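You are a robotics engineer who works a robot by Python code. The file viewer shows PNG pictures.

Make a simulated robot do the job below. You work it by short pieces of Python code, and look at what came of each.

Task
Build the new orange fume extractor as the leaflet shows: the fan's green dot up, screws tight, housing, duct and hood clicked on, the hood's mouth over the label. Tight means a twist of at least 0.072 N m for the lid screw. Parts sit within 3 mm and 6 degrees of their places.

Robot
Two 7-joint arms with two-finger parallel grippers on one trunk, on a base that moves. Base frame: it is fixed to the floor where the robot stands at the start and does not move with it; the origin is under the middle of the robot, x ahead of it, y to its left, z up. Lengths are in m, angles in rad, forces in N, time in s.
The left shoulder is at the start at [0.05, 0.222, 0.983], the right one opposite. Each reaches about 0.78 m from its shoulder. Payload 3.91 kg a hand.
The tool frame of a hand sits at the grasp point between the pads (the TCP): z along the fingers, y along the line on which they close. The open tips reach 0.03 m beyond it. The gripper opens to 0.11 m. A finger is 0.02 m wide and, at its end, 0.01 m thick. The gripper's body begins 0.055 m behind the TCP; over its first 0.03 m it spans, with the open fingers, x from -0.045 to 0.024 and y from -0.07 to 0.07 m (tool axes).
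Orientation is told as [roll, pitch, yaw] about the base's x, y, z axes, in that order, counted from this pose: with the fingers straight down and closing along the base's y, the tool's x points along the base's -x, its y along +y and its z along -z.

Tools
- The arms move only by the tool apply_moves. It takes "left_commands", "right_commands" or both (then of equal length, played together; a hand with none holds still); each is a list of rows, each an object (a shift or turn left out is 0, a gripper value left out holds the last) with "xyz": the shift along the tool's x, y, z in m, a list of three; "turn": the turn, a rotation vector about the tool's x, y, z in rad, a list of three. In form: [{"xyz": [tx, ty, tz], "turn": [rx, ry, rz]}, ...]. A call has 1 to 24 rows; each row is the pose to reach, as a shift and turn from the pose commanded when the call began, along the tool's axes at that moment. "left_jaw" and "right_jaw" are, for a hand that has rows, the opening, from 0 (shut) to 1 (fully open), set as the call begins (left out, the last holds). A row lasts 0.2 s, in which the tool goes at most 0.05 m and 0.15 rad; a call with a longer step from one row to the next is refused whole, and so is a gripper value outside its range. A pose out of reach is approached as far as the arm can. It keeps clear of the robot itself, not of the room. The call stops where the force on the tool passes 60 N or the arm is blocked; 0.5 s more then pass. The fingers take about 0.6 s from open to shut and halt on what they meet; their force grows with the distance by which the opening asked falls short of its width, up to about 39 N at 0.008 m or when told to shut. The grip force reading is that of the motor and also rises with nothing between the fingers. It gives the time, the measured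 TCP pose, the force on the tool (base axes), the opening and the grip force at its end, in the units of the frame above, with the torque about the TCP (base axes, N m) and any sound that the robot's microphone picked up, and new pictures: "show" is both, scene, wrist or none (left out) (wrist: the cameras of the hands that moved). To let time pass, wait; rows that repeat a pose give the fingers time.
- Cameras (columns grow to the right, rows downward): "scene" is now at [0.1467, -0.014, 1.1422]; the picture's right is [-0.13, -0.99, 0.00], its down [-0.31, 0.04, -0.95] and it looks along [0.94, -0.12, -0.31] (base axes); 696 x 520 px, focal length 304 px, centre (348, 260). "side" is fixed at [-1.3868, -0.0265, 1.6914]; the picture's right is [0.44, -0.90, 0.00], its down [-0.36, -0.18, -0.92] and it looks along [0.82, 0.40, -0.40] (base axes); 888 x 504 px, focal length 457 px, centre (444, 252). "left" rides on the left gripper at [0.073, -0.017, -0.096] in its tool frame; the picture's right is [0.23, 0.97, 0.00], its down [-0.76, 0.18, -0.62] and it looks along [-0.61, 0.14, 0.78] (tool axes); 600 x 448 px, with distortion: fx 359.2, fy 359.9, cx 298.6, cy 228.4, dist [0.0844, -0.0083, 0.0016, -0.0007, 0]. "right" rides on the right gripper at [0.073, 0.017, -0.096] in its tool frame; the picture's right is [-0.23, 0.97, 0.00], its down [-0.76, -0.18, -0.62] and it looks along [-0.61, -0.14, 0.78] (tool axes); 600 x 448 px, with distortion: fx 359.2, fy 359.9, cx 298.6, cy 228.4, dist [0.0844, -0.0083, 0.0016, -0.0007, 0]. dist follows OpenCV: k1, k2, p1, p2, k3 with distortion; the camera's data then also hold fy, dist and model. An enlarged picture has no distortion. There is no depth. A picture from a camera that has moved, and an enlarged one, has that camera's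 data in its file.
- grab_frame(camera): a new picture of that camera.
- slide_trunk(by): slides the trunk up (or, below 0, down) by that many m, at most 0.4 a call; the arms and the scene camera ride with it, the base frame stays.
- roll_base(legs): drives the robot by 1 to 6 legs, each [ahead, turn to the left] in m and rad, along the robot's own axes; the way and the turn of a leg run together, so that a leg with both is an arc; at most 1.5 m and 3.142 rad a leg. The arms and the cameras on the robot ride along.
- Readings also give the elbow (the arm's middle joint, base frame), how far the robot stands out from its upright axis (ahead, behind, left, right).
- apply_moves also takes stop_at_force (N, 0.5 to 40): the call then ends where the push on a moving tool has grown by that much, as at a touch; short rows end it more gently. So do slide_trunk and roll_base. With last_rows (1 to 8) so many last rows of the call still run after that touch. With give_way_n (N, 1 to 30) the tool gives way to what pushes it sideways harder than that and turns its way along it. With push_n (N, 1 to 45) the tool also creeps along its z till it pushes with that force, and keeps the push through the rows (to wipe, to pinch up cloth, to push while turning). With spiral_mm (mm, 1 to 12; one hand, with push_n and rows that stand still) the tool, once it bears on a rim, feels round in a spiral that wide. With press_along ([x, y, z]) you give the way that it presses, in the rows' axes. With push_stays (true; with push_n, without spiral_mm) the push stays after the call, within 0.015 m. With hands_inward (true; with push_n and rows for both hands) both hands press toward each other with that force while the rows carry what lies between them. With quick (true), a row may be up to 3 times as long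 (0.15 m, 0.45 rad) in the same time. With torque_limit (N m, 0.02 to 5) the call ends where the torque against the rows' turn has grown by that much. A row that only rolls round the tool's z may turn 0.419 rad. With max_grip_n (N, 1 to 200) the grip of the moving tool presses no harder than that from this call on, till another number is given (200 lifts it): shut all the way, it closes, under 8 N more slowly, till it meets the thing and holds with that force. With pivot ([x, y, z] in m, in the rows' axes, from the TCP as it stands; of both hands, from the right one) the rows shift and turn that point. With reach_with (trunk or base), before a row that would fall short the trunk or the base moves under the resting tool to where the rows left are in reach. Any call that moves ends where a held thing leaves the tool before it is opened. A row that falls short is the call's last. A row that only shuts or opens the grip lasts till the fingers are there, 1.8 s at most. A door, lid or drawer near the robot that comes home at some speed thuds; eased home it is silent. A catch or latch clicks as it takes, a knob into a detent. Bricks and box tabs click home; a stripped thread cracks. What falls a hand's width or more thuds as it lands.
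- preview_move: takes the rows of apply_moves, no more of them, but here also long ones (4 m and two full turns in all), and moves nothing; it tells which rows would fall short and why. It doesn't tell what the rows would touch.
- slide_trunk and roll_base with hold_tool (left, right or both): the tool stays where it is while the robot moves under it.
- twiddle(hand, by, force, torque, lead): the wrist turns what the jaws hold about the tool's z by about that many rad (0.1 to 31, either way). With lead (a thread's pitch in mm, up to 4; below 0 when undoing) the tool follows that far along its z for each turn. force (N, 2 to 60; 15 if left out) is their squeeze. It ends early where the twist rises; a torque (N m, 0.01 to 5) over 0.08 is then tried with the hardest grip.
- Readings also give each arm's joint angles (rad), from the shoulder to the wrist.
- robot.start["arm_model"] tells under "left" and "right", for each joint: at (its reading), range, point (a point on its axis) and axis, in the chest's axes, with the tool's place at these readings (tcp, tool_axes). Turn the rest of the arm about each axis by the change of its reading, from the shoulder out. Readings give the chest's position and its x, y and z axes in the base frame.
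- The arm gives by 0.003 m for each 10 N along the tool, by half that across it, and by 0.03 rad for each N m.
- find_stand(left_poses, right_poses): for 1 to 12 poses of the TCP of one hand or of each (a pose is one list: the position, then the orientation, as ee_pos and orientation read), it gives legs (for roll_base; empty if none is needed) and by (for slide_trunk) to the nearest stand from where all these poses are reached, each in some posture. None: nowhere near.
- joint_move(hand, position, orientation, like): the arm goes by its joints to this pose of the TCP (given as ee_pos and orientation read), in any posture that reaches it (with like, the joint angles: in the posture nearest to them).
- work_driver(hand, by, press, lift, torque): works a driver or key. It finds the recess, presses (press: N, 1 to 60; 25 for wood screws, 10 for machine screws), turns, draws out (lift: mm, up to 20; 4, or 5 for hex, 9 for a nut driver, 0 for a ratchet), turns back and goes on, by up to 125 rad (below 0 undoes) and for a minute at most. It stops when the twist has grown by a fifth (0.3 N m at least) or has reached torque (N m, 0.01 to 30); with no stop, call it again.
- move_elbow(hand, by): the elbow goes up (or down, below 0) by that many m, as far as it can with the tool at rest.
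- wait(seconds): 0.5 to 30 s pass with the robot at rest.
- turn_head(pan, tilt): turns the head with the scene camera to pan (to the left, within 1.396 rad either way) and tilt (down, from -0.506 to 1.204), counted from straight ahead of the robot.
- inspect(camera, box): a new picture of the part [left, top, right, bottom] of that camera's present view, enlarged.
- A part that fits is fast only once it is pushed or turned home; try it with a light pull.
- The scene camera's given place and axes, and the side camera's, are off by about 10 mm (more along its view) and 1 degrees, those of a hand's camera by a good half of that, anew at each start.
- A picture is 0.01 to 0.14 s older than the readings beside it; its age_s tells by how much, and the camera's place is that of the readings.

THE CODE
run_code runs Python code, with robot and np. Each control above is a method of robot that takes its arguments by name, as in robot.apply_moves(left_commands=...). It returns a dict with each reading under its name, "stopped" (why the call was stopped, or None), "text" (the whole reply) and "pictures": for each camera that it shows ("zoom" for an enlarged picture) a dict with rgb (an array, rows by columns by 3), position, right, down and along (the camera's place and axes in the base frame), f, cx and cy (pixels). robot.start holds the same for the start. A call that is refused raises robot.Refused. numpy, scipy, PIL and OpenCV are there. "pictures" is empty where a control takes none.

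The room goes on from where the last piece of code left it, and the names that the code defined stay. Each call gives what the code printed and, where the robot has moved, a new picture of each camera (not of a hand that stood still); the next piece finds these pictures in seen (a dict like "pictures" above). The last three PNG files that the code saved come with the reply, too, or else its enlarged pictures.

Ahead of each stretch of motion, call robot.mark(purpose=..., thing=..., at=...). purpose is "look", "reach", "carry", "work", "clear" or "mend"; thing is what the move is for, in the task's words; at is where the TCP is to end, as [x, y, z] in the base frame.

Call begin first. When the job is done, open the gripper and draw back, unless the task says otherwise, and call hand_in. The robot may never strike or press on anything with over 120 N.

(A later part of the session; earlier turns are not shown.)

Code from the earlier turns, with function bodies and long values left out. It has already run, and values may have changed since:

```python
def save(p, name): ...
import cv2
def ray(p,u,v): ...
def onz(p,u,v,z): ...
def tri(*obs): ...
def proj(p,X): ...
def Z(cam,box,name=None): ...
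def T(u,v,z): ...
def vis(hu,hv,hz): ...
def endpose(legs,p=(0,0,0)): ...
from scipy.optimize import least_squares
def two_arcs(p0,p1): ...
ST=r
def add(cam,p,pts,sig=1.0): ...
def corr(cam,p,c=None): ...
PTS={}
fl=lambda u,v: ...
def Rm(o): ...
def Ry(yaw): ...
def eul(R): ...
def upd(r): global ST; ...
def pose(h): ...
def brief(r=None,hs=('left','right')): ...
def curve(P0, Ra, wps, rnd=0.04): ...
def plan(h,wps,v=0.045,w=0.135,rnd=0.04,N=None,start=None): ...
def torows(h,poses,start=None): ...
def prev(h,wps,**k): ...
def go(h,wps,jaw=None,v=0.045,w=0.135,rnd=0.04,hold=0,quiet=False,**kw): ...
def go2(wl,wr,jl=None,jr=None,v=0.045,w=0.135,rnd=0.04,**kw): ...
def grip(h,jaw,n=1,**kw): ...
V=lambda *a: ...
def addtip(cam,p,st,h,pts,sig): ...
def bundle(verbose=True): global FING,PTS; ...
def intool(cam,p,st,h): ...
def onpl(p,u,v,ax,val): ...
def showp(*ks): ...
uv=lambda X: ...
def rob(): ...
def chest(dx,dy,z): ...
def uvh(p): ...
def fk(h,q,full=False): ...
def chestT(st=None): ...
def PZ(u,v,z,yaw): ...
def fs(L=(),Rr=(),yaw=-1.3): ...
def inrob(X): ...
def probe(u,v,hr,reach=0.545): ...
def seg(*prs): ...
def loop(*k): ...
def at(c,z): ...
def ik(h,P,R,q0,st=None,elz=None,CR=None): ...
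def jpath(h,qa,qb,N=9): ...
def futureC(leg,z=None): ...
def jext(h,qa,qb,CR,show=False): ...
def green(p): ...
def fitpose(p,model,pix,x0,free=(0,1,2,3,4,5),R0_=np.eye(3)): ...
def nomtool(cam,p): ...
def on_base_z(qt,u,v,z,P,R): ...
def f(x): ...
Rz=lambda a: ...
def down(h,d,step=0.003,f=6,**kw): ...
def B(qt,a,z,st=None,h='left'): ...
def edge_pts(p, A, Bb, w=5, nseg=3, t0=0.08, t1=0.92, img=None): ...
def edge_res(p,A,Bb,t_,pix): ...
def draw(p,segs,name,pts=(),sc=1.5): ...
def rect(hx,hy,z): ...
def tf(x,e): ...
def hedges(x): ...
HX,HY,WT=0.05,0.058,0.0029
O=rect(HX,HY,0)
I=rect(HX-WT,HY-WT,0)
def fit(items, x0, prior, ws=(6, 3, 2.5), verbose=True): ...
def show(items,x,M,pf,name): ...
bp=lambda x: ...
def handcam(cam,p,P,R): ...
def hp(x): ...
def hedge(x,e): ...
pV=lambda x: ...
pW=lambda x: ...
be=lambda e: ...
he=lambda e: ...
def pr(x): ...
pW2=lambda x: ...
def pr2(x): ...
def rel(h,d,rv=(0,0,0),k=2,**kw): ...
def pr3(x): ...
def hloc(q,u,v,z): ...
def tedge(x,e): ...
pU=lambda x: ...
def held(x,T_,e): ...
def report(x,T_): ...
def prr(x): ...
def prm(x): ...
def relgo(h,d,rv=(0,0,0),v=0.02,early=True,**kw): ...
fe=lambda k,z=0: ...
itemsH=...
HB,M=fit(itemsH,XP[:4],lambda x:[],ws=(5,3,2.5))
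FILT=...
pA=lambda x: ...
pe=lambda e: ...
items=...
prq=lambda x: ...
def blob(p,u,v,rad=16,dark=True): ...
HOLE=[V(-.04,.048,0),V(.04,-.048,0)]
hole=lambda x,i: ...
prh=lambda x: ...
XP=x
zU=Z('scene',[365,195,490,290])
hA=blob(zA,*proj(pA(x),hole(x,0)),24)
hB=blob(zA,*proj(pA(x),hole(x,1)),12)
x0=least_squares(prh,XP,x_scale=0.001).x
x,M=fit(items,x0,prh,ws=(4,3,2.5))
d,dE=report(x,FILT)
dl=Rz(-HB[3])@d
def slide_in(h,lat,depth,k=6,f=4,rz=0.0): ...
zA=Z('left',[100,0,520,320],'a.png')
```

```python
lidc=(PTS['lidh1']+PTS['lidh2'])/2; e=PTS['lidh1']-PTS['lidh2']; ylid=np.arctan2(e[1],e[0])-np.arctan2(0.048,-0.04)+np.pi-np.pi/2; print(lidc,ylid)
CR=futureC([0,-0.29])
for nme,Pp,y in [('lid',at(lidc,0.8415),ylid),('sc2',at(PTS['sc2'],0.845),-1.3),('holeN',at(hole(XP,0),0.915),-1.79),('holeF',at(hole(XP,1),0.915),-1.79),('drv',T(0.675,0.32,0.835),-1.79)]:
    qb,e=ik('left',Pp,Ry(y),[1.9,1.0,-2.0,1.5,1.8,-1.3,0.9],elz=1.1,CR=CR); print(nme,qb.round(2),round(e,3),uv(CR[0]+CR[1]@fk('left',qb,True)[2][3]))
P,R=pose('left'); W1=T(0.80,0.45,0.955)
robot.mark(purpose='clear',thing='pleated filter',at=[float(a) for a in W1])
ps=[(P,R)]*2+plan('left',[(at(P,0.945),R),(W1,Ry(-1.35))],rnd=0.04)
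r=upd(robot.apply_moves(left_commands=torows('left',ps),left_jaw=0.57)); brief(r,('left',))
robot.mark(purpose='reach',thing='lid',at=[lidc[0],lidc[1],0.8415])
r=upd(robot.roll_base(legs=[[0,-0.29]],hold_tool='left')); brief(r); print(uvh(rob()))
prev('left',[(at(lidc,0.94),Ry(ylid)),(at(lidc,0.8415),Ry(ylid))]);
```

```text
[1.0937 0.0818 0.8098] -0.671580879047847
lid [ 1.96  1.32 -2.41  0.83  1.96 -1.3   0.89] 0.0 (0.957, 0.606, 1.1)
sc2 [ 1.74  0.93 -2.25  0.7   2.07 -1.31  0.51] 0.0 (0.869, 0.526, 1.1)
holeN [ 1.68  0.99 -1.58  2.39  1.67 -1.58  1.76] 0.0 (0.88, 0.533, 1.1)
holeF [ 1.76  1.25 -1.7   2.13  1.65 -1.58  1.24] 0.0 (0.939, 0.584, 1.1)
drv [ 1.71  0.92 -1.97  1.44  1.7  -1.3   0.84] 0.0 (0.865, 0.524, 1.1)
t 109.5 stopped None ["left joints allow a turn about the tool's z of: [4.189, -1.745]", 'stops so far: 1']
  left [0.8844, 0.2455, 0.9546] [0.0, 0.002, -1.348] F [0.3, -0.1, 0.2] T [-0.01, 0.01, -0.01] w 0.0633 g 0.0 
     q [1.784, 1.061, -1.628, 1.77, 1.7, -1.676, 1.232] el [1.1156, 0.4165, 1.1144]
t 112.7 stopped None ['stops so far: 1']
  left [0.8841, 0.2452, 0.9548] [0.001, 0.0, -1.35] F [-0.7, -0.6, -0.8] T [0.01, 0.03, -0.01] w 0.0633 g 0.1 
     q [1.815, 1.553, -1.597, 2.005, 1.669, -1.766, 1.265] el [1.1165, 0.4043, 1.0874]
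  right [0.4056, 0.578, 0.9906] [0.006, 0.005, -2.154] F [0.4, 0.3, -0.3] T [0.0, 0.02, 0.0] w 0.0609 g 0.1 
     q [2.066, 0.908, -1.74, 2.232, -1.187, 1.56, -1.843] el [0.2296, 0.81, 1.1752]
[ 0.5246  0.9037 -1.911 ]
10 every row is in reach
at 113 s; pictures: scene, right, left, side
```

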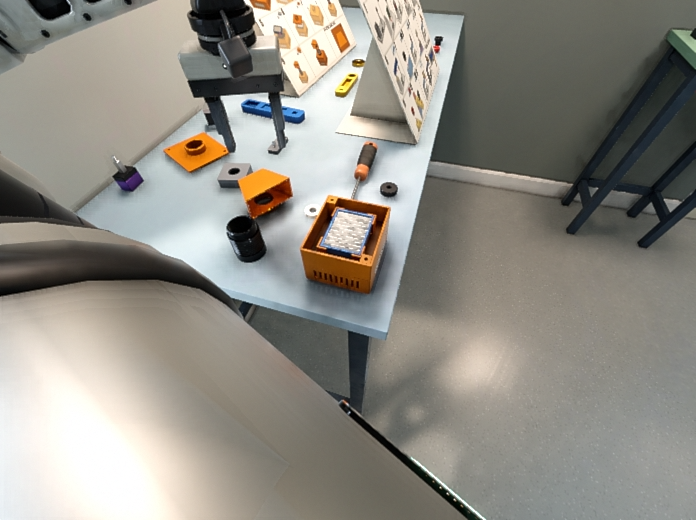

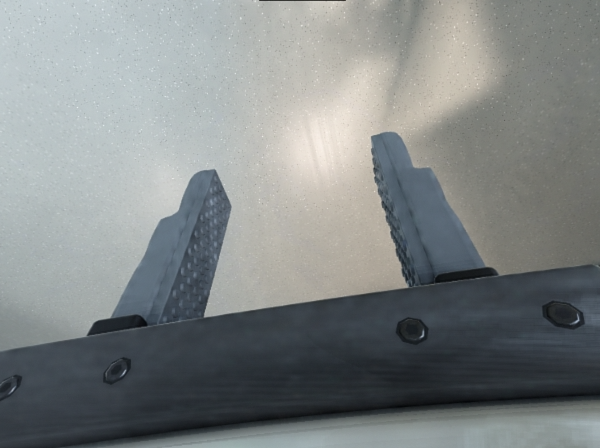

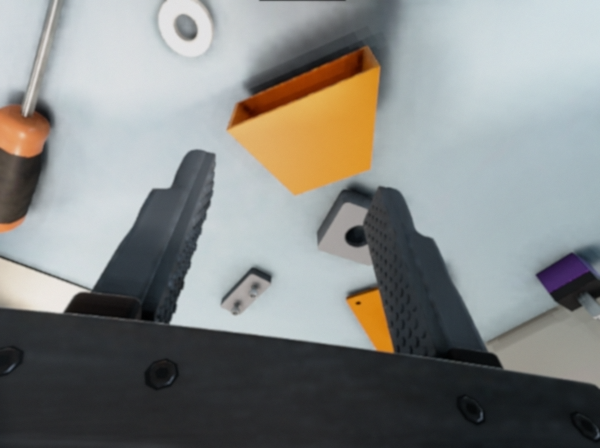

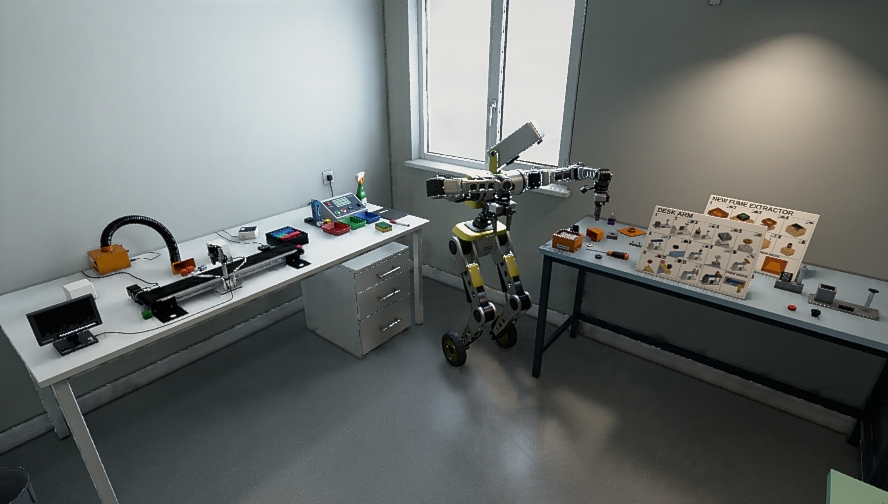

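```python
zHood=Z('left',[200,20,410,210],'c.png'); STH=ST
go('left',[(at(lidc,0.935)+V(-0.01,0,0),Ry(ylid)),(at(lidc,0.885),Ry(ylid))],jaw=0.5,rnd=0.05,hold=1)
zA=Z('left',[130,0,470,260],'a.png'); ST13=ST
zU=Z('scene',[285,185,415,300]); qU=corr('scene',zU)
HB,M=fit(itemsH,HB,lambda x:[],ws=(9,4,2.5)); show(itemsH,HB,M,pU,'b.png')
```

```text
t 114.9 stopped None ["left joints allow a turn about the tool's z of: [3.84, -1.92]", 'stops so far: 1']
  left [1.0931, 0.0811, 0.8854] [0.0, -0.002, -0.673] F [-0.5, 0.3, -0.5] T [0.02, 0.02, 0.0] w 0.0552 g 0.1 
     q [1.555, 1.398, -1.574, 0.862, 1.58, -1.553, 0.942] el [1.0828, 0.3695, 1.0833]
[ 0.7379  0.3489  0.8703 -0.2146] med 0.23 n 27 out []
at 115 s; pictures: scene, left, side, c.png, a.png, b.png
```

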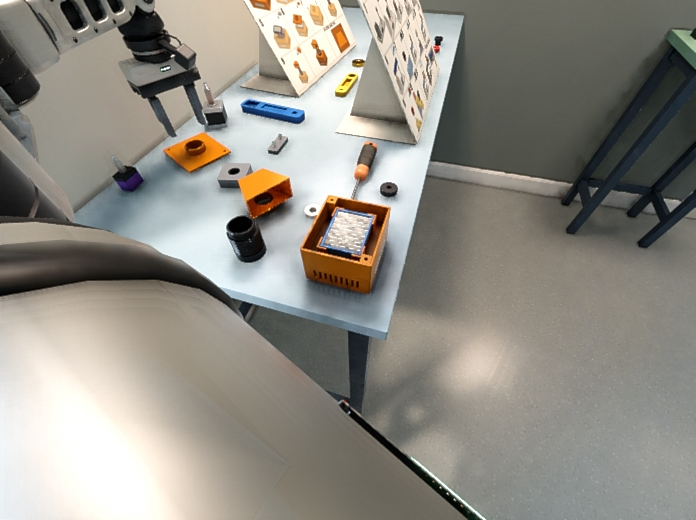

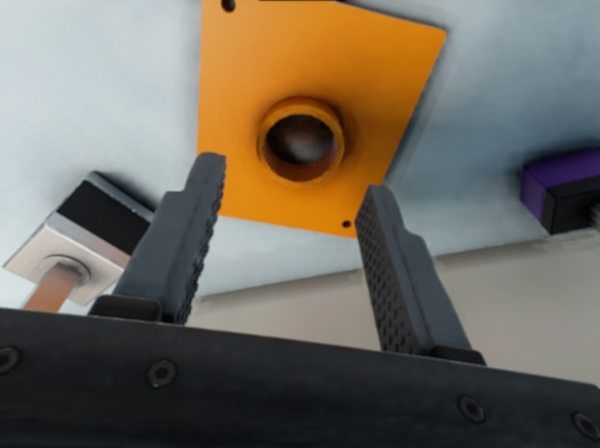

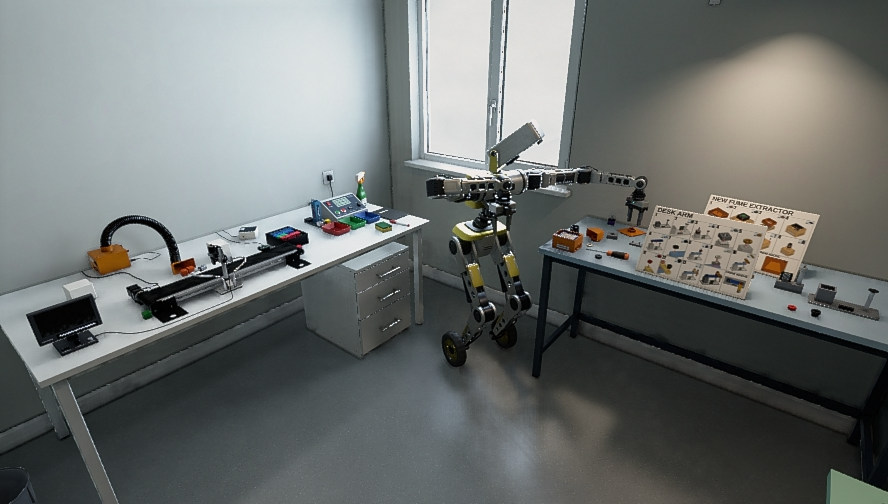

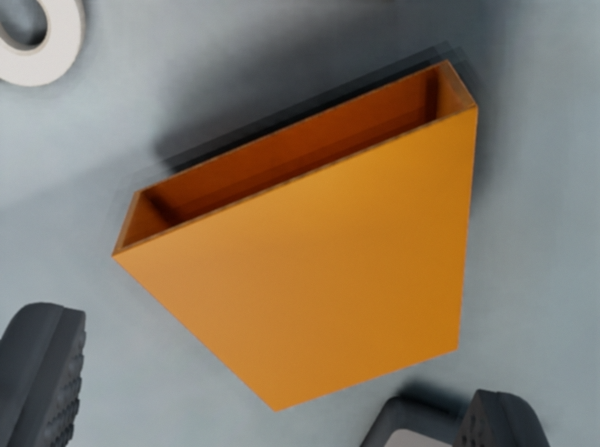

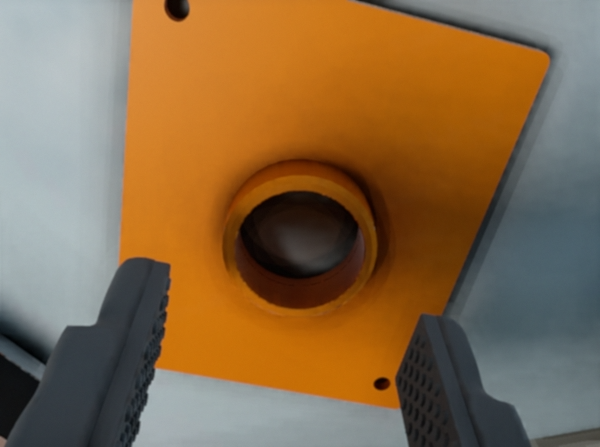

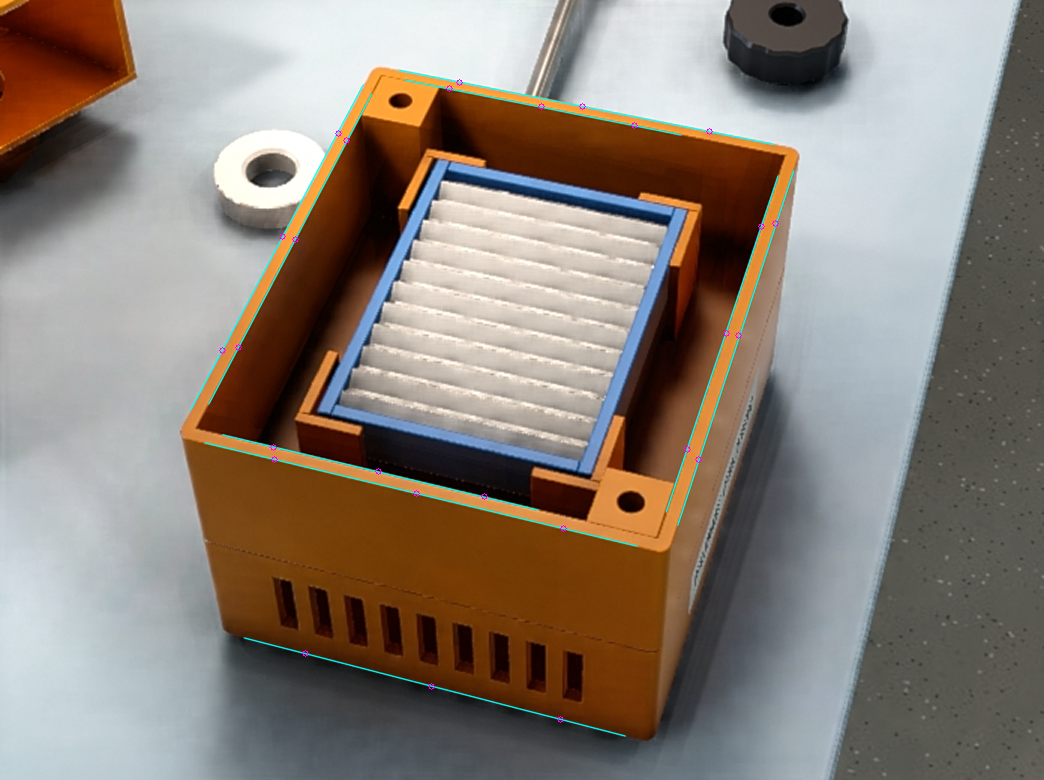

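```python
P,R=pose('left'); qA=handcam('left',zA,P,R); pf=lambda x:qA
hA=blob(zA,382,384,12); print(hA)
items=[(pf,be(O['N']),.62,.95,2),(pf,be(O['B']),.05,.6,3),(pf,be(O['F']),.15,.8,3),(pf,be(O['L']),.45,.85,3)]
prl=lambda x:np.r_[(proj(qA,hole(x,1))-hA[0])/0.7]
x0=least_squares(lambda x:np.r_[prl(x),proj(qA,hole(x,0))-(177,7)],[lidc[0],lidc[1],0.81,ylid+np.pi/2],x_scale=0.001).x; print(x0)
x,M=fit(items,x0,prl,ws=(6,3,2.5)); LB=x
def circ(c,r,N=24): 
    a=np.linspace(0,2*np.pi,N+1); return [(c+r*V(np.cos(a[i]),np.sin(a[i]),0),c+r*V(np.cos(a[i+1]),np.sin(a[i+1]),0)) for i in range(N)]
for dz in (0.010,0.012,0.014): print(dz,[ (onz(qA,*a,LB[2]+dz)-LB[:3]).round(4) for a in [(298,192),(297,308),(236,249),(364,255),(298,176),(224,245),(377,255)]])
draw(qA,[tf(bp(x),e) for e in O.values()]+circ(LB[:3],0.018)+circ(LB[:3]+V(0,0,0.012),0.015),'a.png')
print((LB[:3]-P)*1000)
```

```text
(array([381.4274, 383.2199]), (11.994100570678711, 15.673515319824219))
[1.0928 0.0841 0.81   0.8999]
[1.0924 0.0844 0.8104 0.9006] med 0.21 n 11 out []
0.01 [array([-0.0139,  0.0063,  0.01  ]), array([ 0.0175, -0.0091,  0.01  ]), array([-0.0068, -0.016 ,  0.01  ]), array([0.0102, 0.015 , 0.01  ]), array([-0.0176,  0.0081,  0.01  ]), array([-0.0092, -0.0184,  0.01  ]), array([0.0118, 0.0182, 0.01  ])]
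0.012 [array([-0.0146,  0.0066,  0.012 ]), array([ 0.0164, -0.0086,  0.012 ]), array([-0.0076, -0.0154,  0.012 ]), array([0.0092, 0.0152, 0.012 ]), array([-0.0183,  0.0084,  0.012 ]), array([-0.01  , -0.0178,  0.012 ]), array([0.0107, 0.0184, 0.012 ])]
0.014 [array([-0.0153,  0.0069,  0.014 ]), array([ 0.0153, -0.0081,  0.014 ]), array([-0.0084, -0.0148,  0.014 ]), array([0.0082, 0.0154, 0.014 ]), array([-0.019 ,  0.0087,  0.014 ]), array([-0.0108, -0.0171,  0.014 ]), array([0.0097, 0.0186, 0.014 ])]
[ -0.7077   3.2707 -74.9852]
at 115 s; pictures: a.png
```

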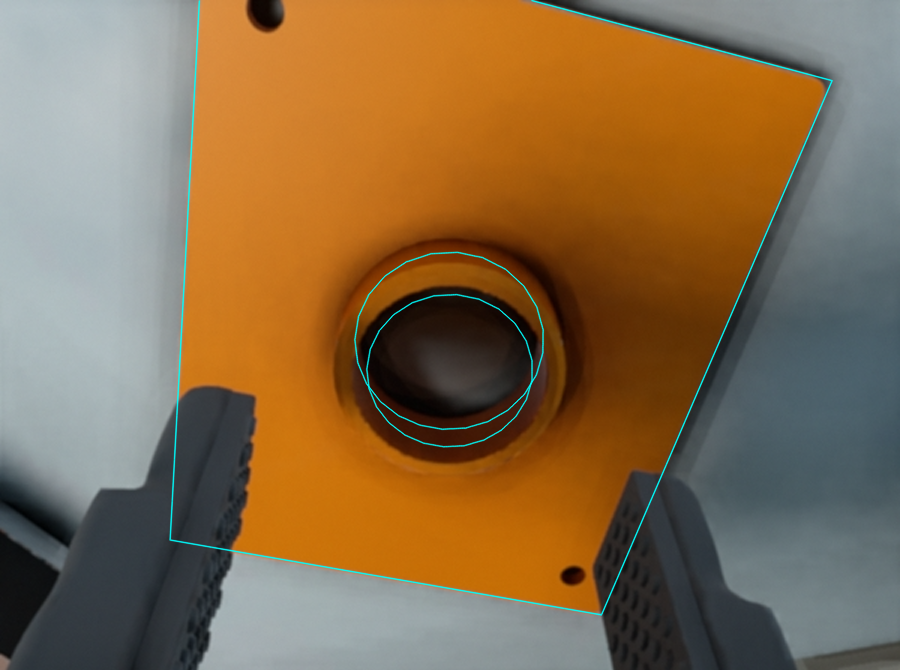

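```python
P,R=pose('left')
r=go('left',[(at(LB,0.862),Ry(LB[3]-np.pi/2)),(at(LB,0.8428),Ry(LB[3]-np.pi/2))],v=0.02,rnd=0.008,stop_at_force=5)
zA=Z('left',[120,0,500,290]); P,R=pose('left'); qA=handcam('left',zA,P,R)
draw(qA,[tf(bp(LB),e) for e in O.values()]+circ(LB[:3]+V(0,0,0.014),0.017),'a.png')
print(proj(qA,hole(LB,0))); hA=blob(zA,*proj(qA,hole(LB,0)),26); print(hA, onz(qA,*hA[0],LB[2])-hole(LB,0))
```

```text
t 117.0 stopped None ["left joints allow a turn about the tool's z of: [3.84, -1.92]", 'stops so far: 1']
  left [1.0915, 0.0841, 0.8423] [-0.002, 0.004, -0.675] F [0.0, -0.3, 0.7] T [-0.02, 0.01, 0.02] w 0.0552 g 0.0 
     q [1.431, 1.403, -1.599, 0.876, 1.663, -1.428, 0.948] el [1.0878, 0.3729, 1.0697]
[135.7113  54.0734]
(array([131.338,  56.121]), (26.245580673217773, 31.5665340423584)) [-0.0001 -0.001   0.    ]
at 117 s; pictures: scene, left, side, a.png
```

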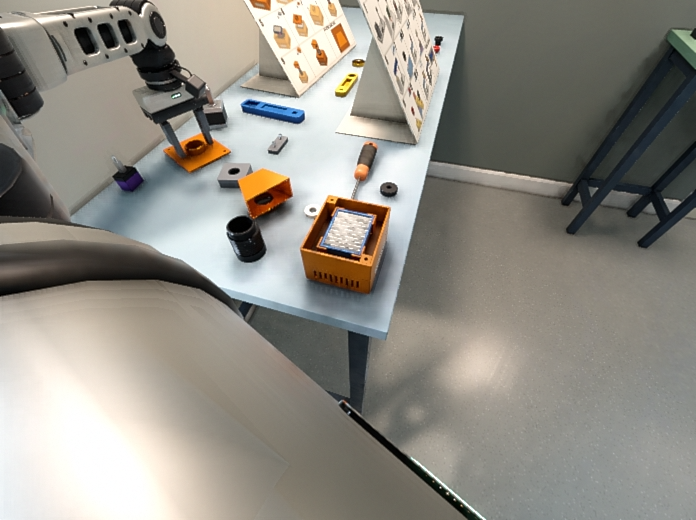

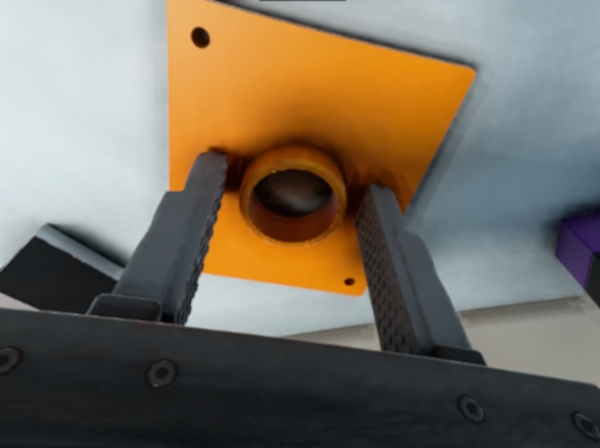

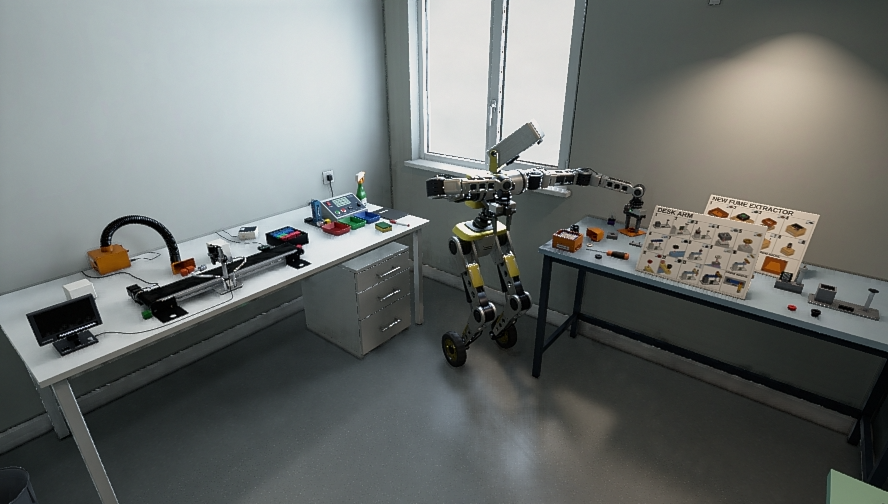

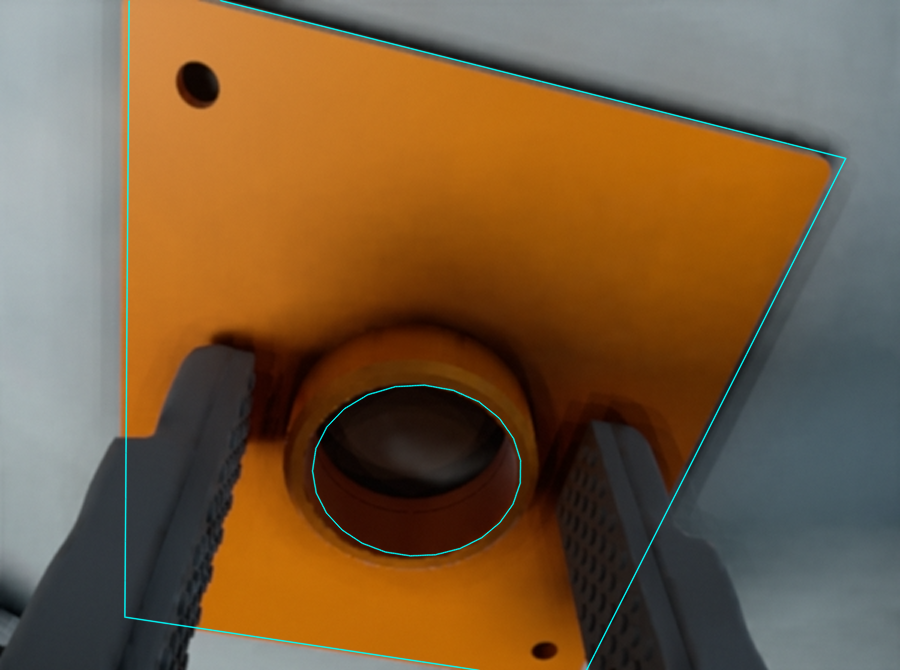

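```python
grip('left',0,max_grip_n=30)
P,R=pose('left'); ypl=HB[3]-np.pi/2
robot.mark(purpose='carry',thing='lid',at=[HB[0],HB[1],0.9065])
go('left',[(at(P,0.965),R),(at(HB,0.965),Ry(ypl)),(at(HB,0.921),Ry(ypl))],rnd=0.04,hold=1)
zA=Z('left',[120,0,500,300]); qt=nomtool('left',zA); pf=lambda x:qt
hA=blob(zA,131,52,26); print(hA)
items=[(pf,lambda x:tedge(x,O['N']),.25,.95,4),(pf,lambda x:tedge(x,O['B']),.05,.35,2),(pf,lambda x:tedge(x,O['F']),.3,.8,3),(pf,lambda x:tedge(x,O['L']),.6,.92,3)]
prl=lambda x:np.r_[(proj(qt,tedge(x,(HOLE[0],))[0])-hA[0])/0.7,x[3:5]/0.01]
x0=least_squares(lambda x:np.r_[prl(x),(x[:3]-V(0,0,0.032))/V(0.002,0.0003,0.0003)],[0,0,0.032,0,0,0],x_scale=0.001).x; print(x0)
x,M=fit(items,x0,prl,ws=(5,3,2.5)); show(items,x,M,pf,'a.png'); LIDT=x
zU=Z('scene',[285,175,420,300],'b.png'); zX=Z('side',[540,212,610,252],'c.png')
```

```text
t 117.9 stopped None ["left joints allow a turn about the tool's z of: [3.84, -1.92]", 'stops so far: 1']
  left [1.0915, 0.0841, 0.8424] [-0.004, 0.004, -0.675] F [0.3, 0.1, 0.2] T [0.02, -0.01, -0.03] w 0.041 g 26.4 
     q [1.431, 1.403, -1.599, 0.876, 1.663, -1.428, 0.948] el [1.0878, 0.3729, 1.0697]
t 121.3 stopped None ["left joints allow a turn about the tool's z of: [4.363, -1.396]", 'stops so far: 1']
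  left [0.7368, 0.3485, 0.9203] [0.005, 0.002, -1.779] F [0.2, -1.2, -0.6] T [0.01, 0.02, -0.01] w 0.041 g 26.3 
     q [1.655, 1.136, -1.541, 2.271, 1.669, -1.634, 1.511] el [1.0203, 0.3238, 1.0901]
(array([138.5365,  54.6678]), (25.83538055419922, 30.13929557800293))
[-0.0015  0.      0.032   0.0001  0.0002  0.0016]
[-0.0008  0.0005  0.0318  0.0059 -0.0115 -0.0065] med 0.21 n 12 out []
at 121 s; pictures: scene, left, side, a.png, b.png, c.png
```

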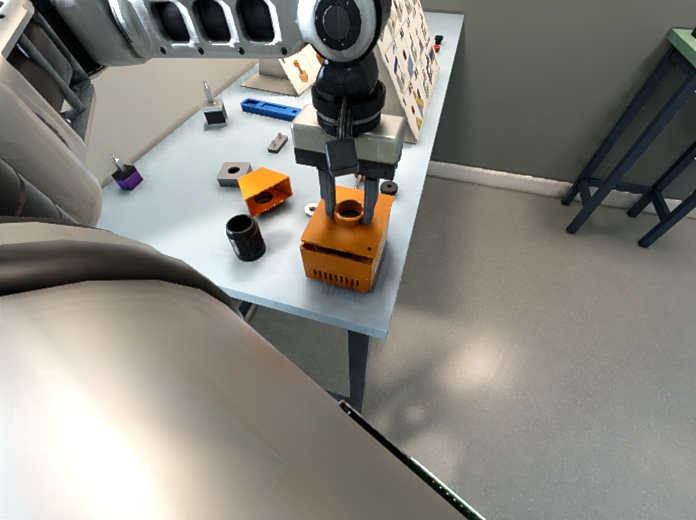

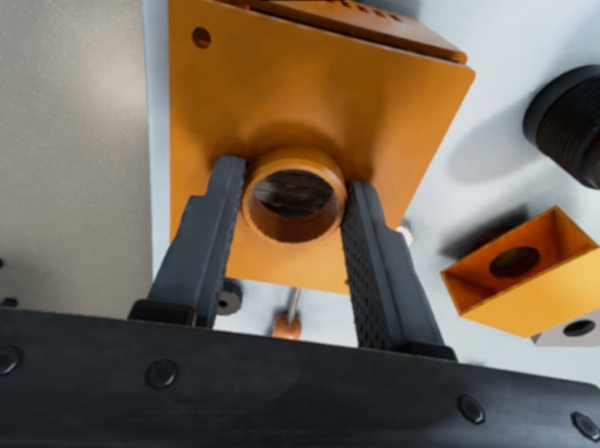

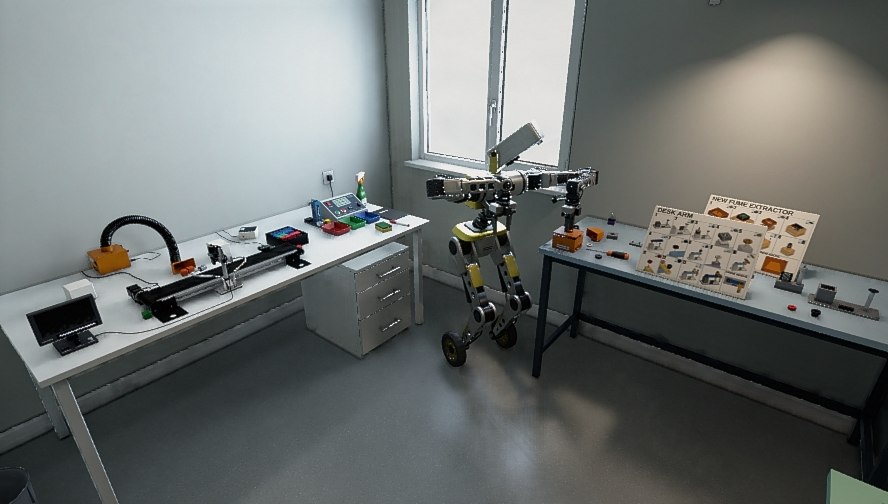

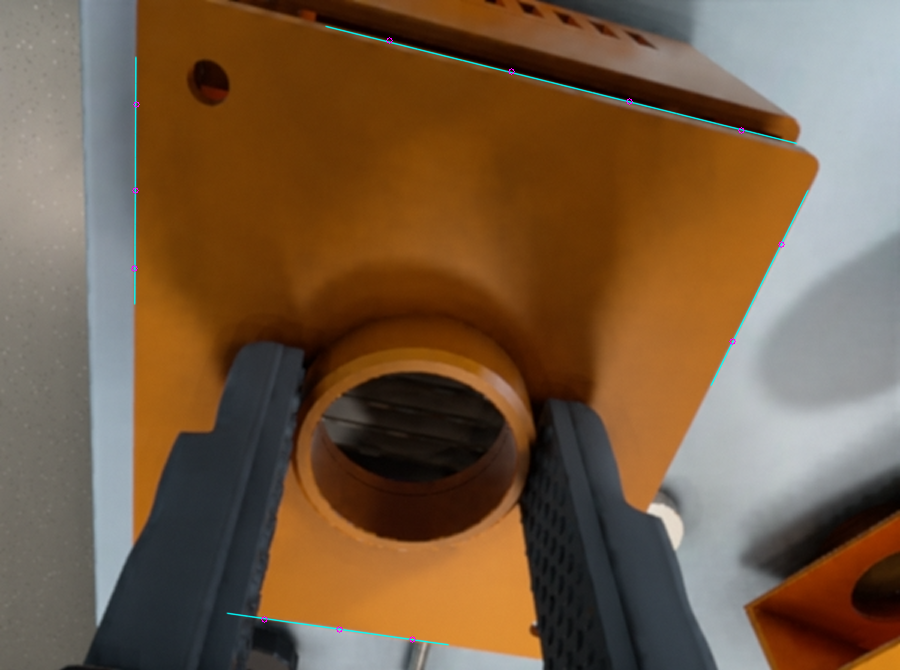

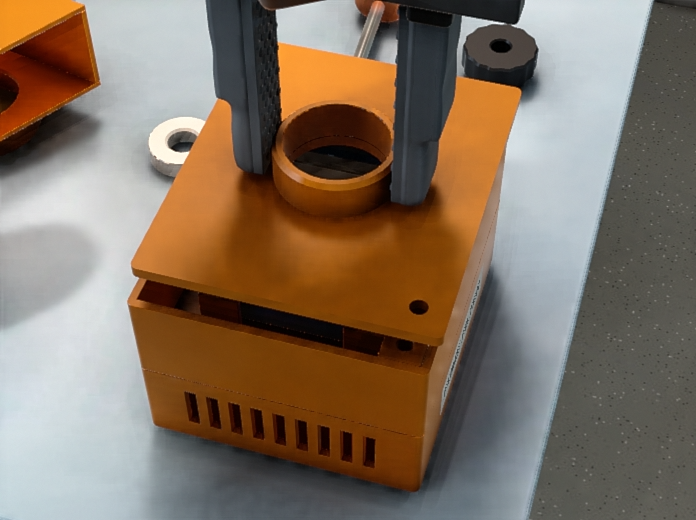

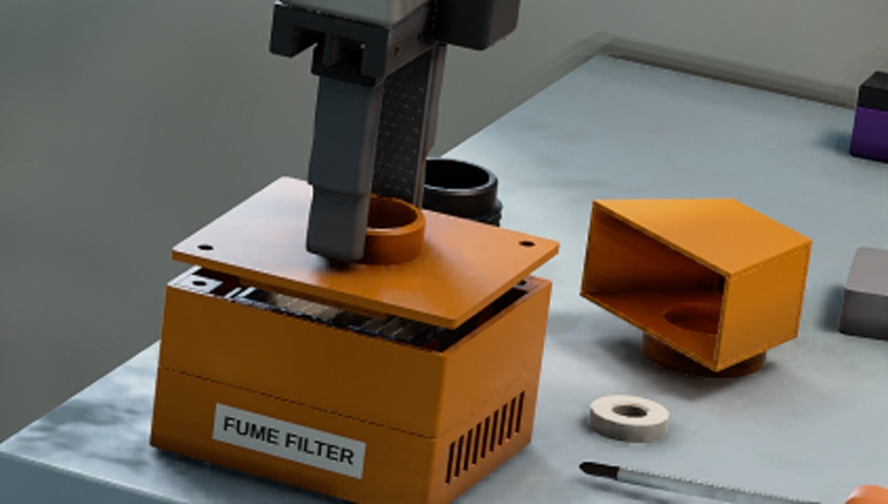

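```python
items=[(pf,lambda x:tedge(x,rect(HX,HY,-0.0035)['N']),.25,.95,4),(pf,lambda x:tedge(x,O['B']),.05,.35,2),(pf,lambda x:tedge(x,O['F']),.3,.75,3),(pf,lambda x:tedge(x,O['L']),.6,.92,3)]
LIDT,M=fit(items,LIDT,prl,ws=(3,2.5))
P,R=pose('left'); qU=corr('scene',zU); pA=lambda x:handcam('left',zA,*hp(x)); pe=lambda e:(lambda x:held(x,LIDT,e))
hS=blob(zU,419,307,16); print(hS)
items=[(pU,be(O['N']),.06,.94,3),(pU,be(I['N']),.1,.75,3),(pU,be(rect(HX,HY,-0.068)['N']),.06,.94,3),(pU,be((V(HX-.0004,HY-.0004,0),V(HX-.0004,HY-.0004,-.068))),.1,.9,2),(pU,be(rect(HX,HY,-0.068)['L']),.1,.9,2),
 (pU,pe(O['B']),.05,.6,3),(pU,pe(O['F']),.22,.48,2),(pU,pe(O['F']),.8,.95,1),(pU,lambda x:held(x,LIDT,rect(HX,HY,-x[10])['N']),.1,.9,3),(pU,pe(O['N']),.1,.9,3),(pU,pe(O['L']),.05,.3,1),
 (pA,be(O['N']),.45,.95,3)]
prq=lambda x:np.r_[(x[:4]-HB)/V(.0007,.0007,.0007,.001),(x[4:7])/0.002,(x[7:10])/0.003,(x[10]-0.0035)/0.0005,(proj(qU,held(x,LIDT,(HOLE[0],))[0])-hS[0])/0.7]
x0=least_squares(prq,np.r_[HB,np.zeros(6),0.0035],x_scale=0.001).x
x,M=fit(items,x0,prq,ws=(4,3,2.5)); show(items,x,M,pU,'a.png'); show(items,x,M,pA,'b.png'); d,dE=report(x,LIDT); XP=x
```

```text
[-0.0013  0.0003  0.032   0.0017 -0.0075 -0.0039] med 0.18 n 12 out []
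(array([418.3292, 306.881 ]), (14.251680374145508, 18.969717025756836))
[ 0.7379  0.3486  0.87   -0.2145 -0.0024  0.0005 -0.001   0.0005 -0.0015 -0.0048  0.0041] med 0.17 n 29 out []
offset mm [-3.3  -0.84 17.42] rot [ 0.0047 -0.0047  0.0053]
at 121 s; pictures: a.png, b.png
```

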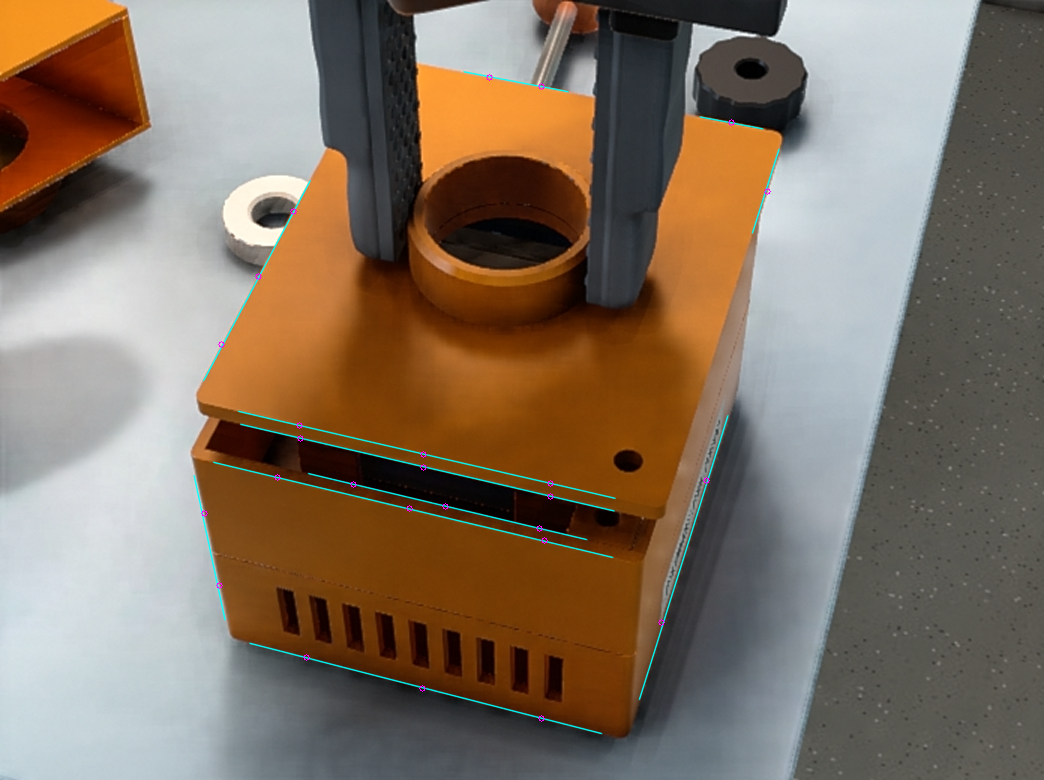

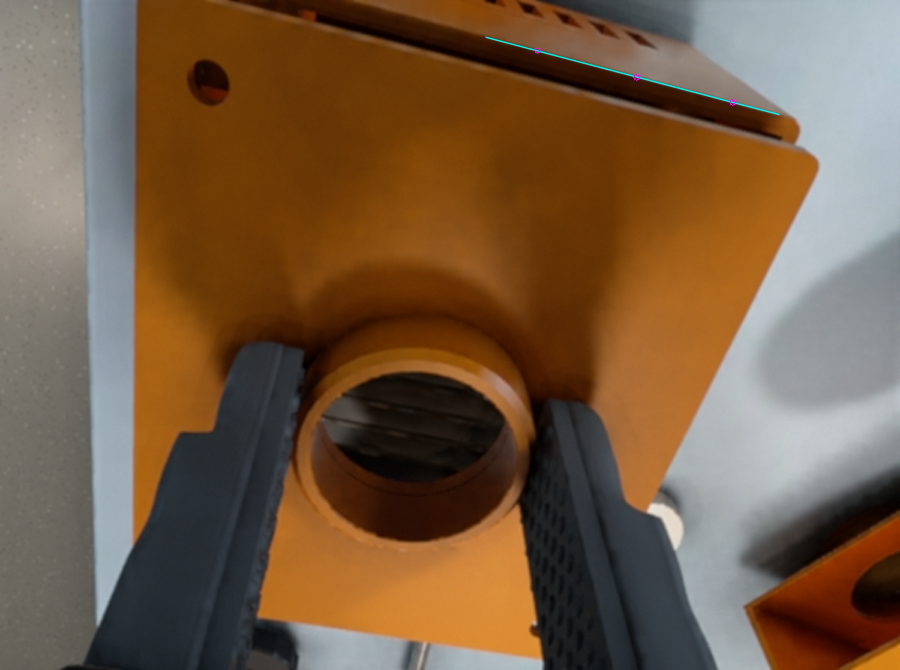

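```python
def lidmeas(x):
    global zA,zU,P,R,qU,hS
    zA=Z('left',[120,0,500,300]); zU=Z('scene',[285,175,420,300]); P,R=pose('left'); qU=corr('scene',zU)
    hS=blob(zU,*proj(qU,held(x,LIDT,(HOLE[0],))[0]),18); print(hS)
    x0=least_squares(prq,x,x_scale=0.001).x
    its=[it for i,it in enumerate(items) if i not in (1,)]
    x,M=fit(its,x0,prq,ws=(3,2.5)); show(its,x,M,pU,'a.png'); show(its,x,M,pA,'b.png'); return x,*report(x,LIDT)
rel('left',(0.0027,0.0006,-0.006),(0,0,-0.002),k=2)
x,d,dE=lidmeas(XP)
```

```text
t 122.2 stopped None ["left joints allow a turn about the tool's z of: [4.363, -1.396]", 'stops so far: 1']
  left [0.7395, 0.3489, 0.9152] [0.005, 0.002, -1.779] F [0.4, -0.4, -0.5] T [0.01, 0.04, 0.01] w 0.041 g 25.9 
     q [1.642, 1.147, -1.548, 2.278, 1.653, -1.621, 1.508] el [1.0262, 0.3262, 1.0886]
(array([409.0184, 318.2289]), (14.231521606445312, 18.449804306030273))
[ 0.738   0.3485  0.8699 -0.2145 -0.0024  0.0002 -0.0015  0.0005 -0.0011 -0.0034  0.0041] med 0.18 n 26 out []
offset mm [-0.68 -0.71 11.87] rot [ 0.0043 -0.0048  0.0068]
at 122 s; pictures: scene, left, side, a.png, b.png
```

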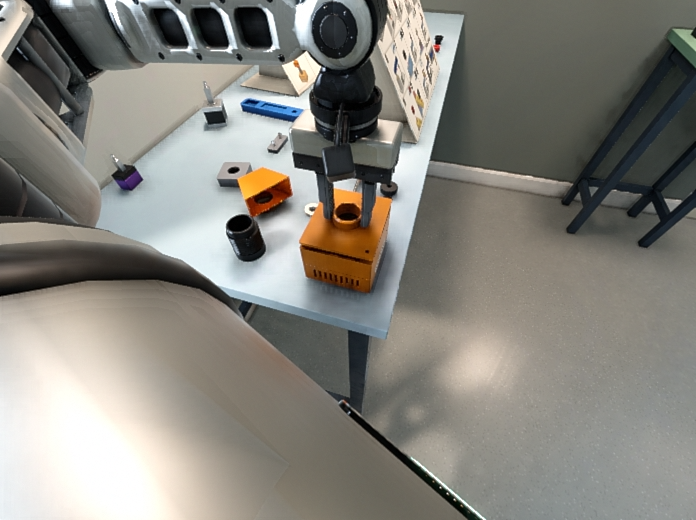

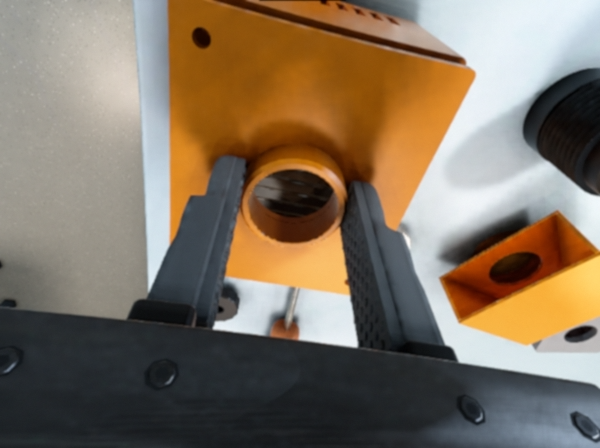

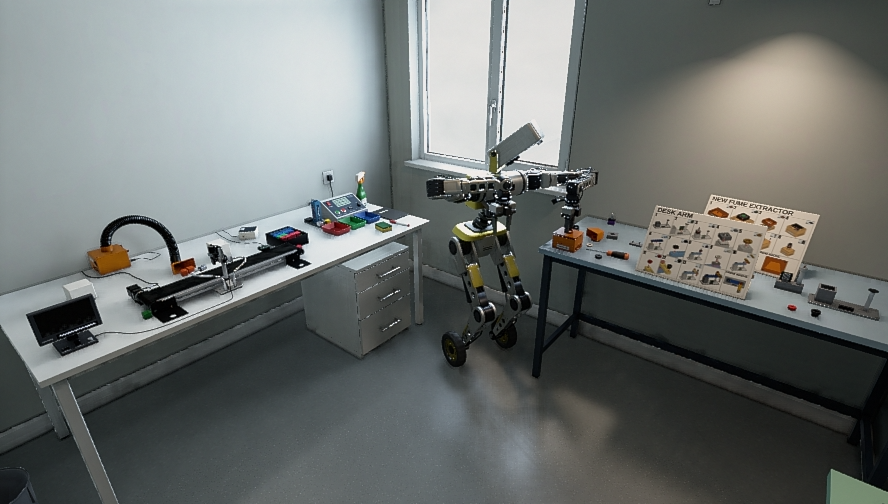

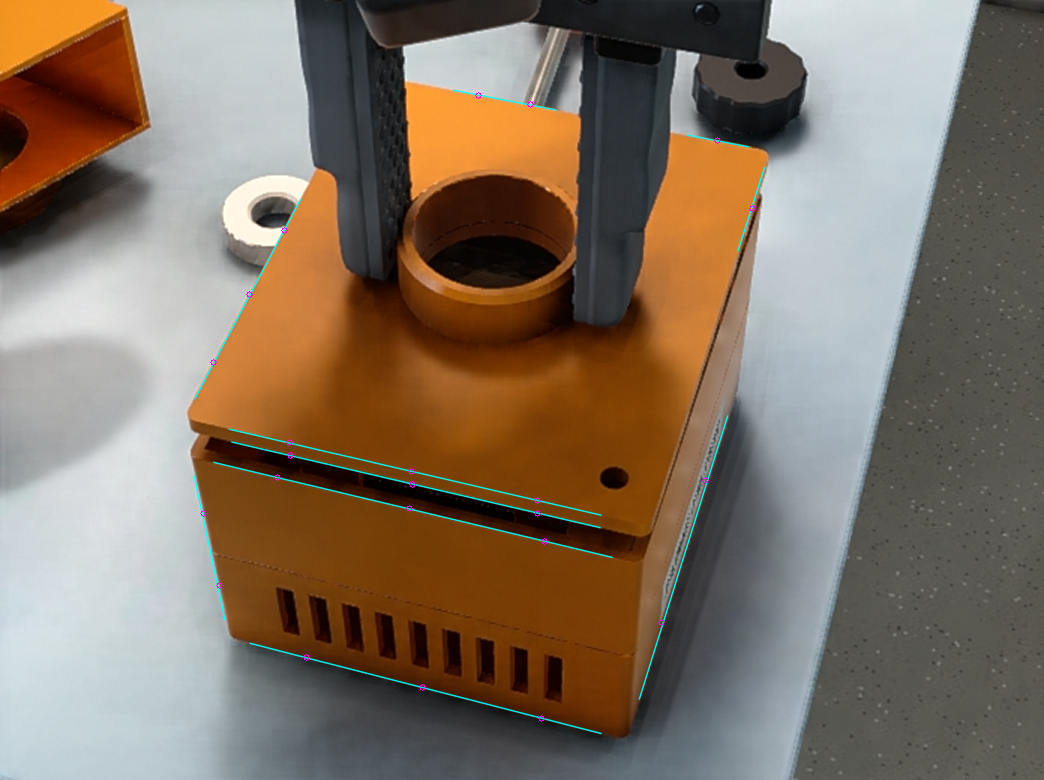

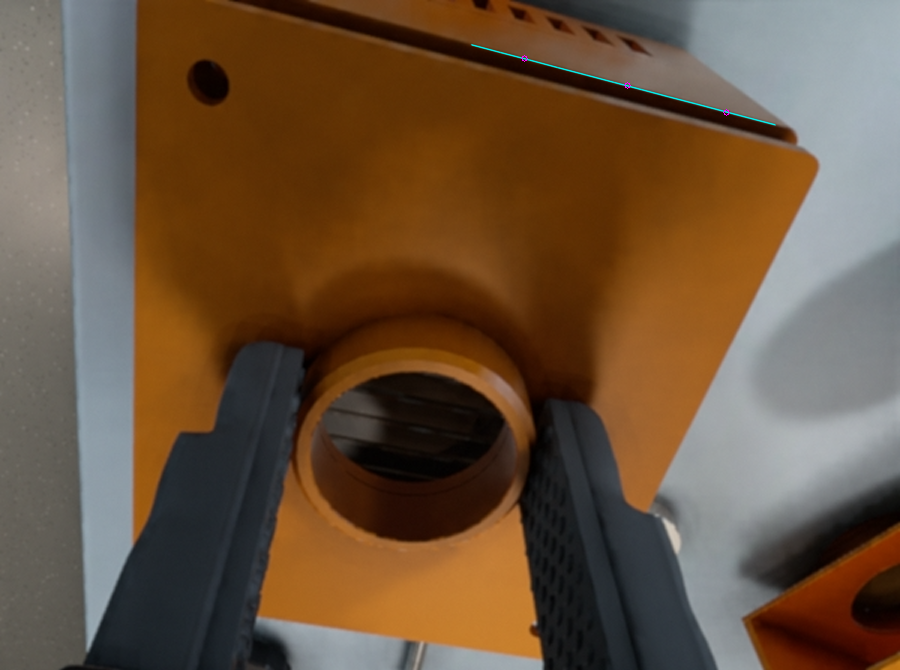

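```python
XP=x
r=slide_in('left',(0.0006,0.0006),0.012,k=5,f=6,rz=-0.004)
zU=Z('scene',[285,185,415,300],'a.png'); zA=Z('left',[150,0,300,112],'b.png'); zX=Z('side',[540,215,610,255],'c.png')
```

```text
t 123.9 stopped stopped in row 6 (left hand): the force on the tool changed by as much as was asked; the commanded pose now lies on the row's line, as far along as the tool got ["left joints allow a turn about the tool's z of: [4.363, -1.396]", 'stops so far: 1', "stopped in row 6 (left hand): the force on the tool changed by as much as was asked; the commanded pose now lies on the row's line, as far along as the tool got"]
  left [0.7409, 0.347, 0.9073] [0.0, 0.002, -1.789] F [0.2, 2.4, 1.3] T [0.02, 0.09, -0.04] w 0.041 g 26.8 
     q [1.621, 1.155, -1.553, 2.283, 1.632, -1.606, 1.492] el [1.0279, 0.3286, 1.0876]
at 124 s; pictures: scene, left, side, a.png, b.png, c.png
```

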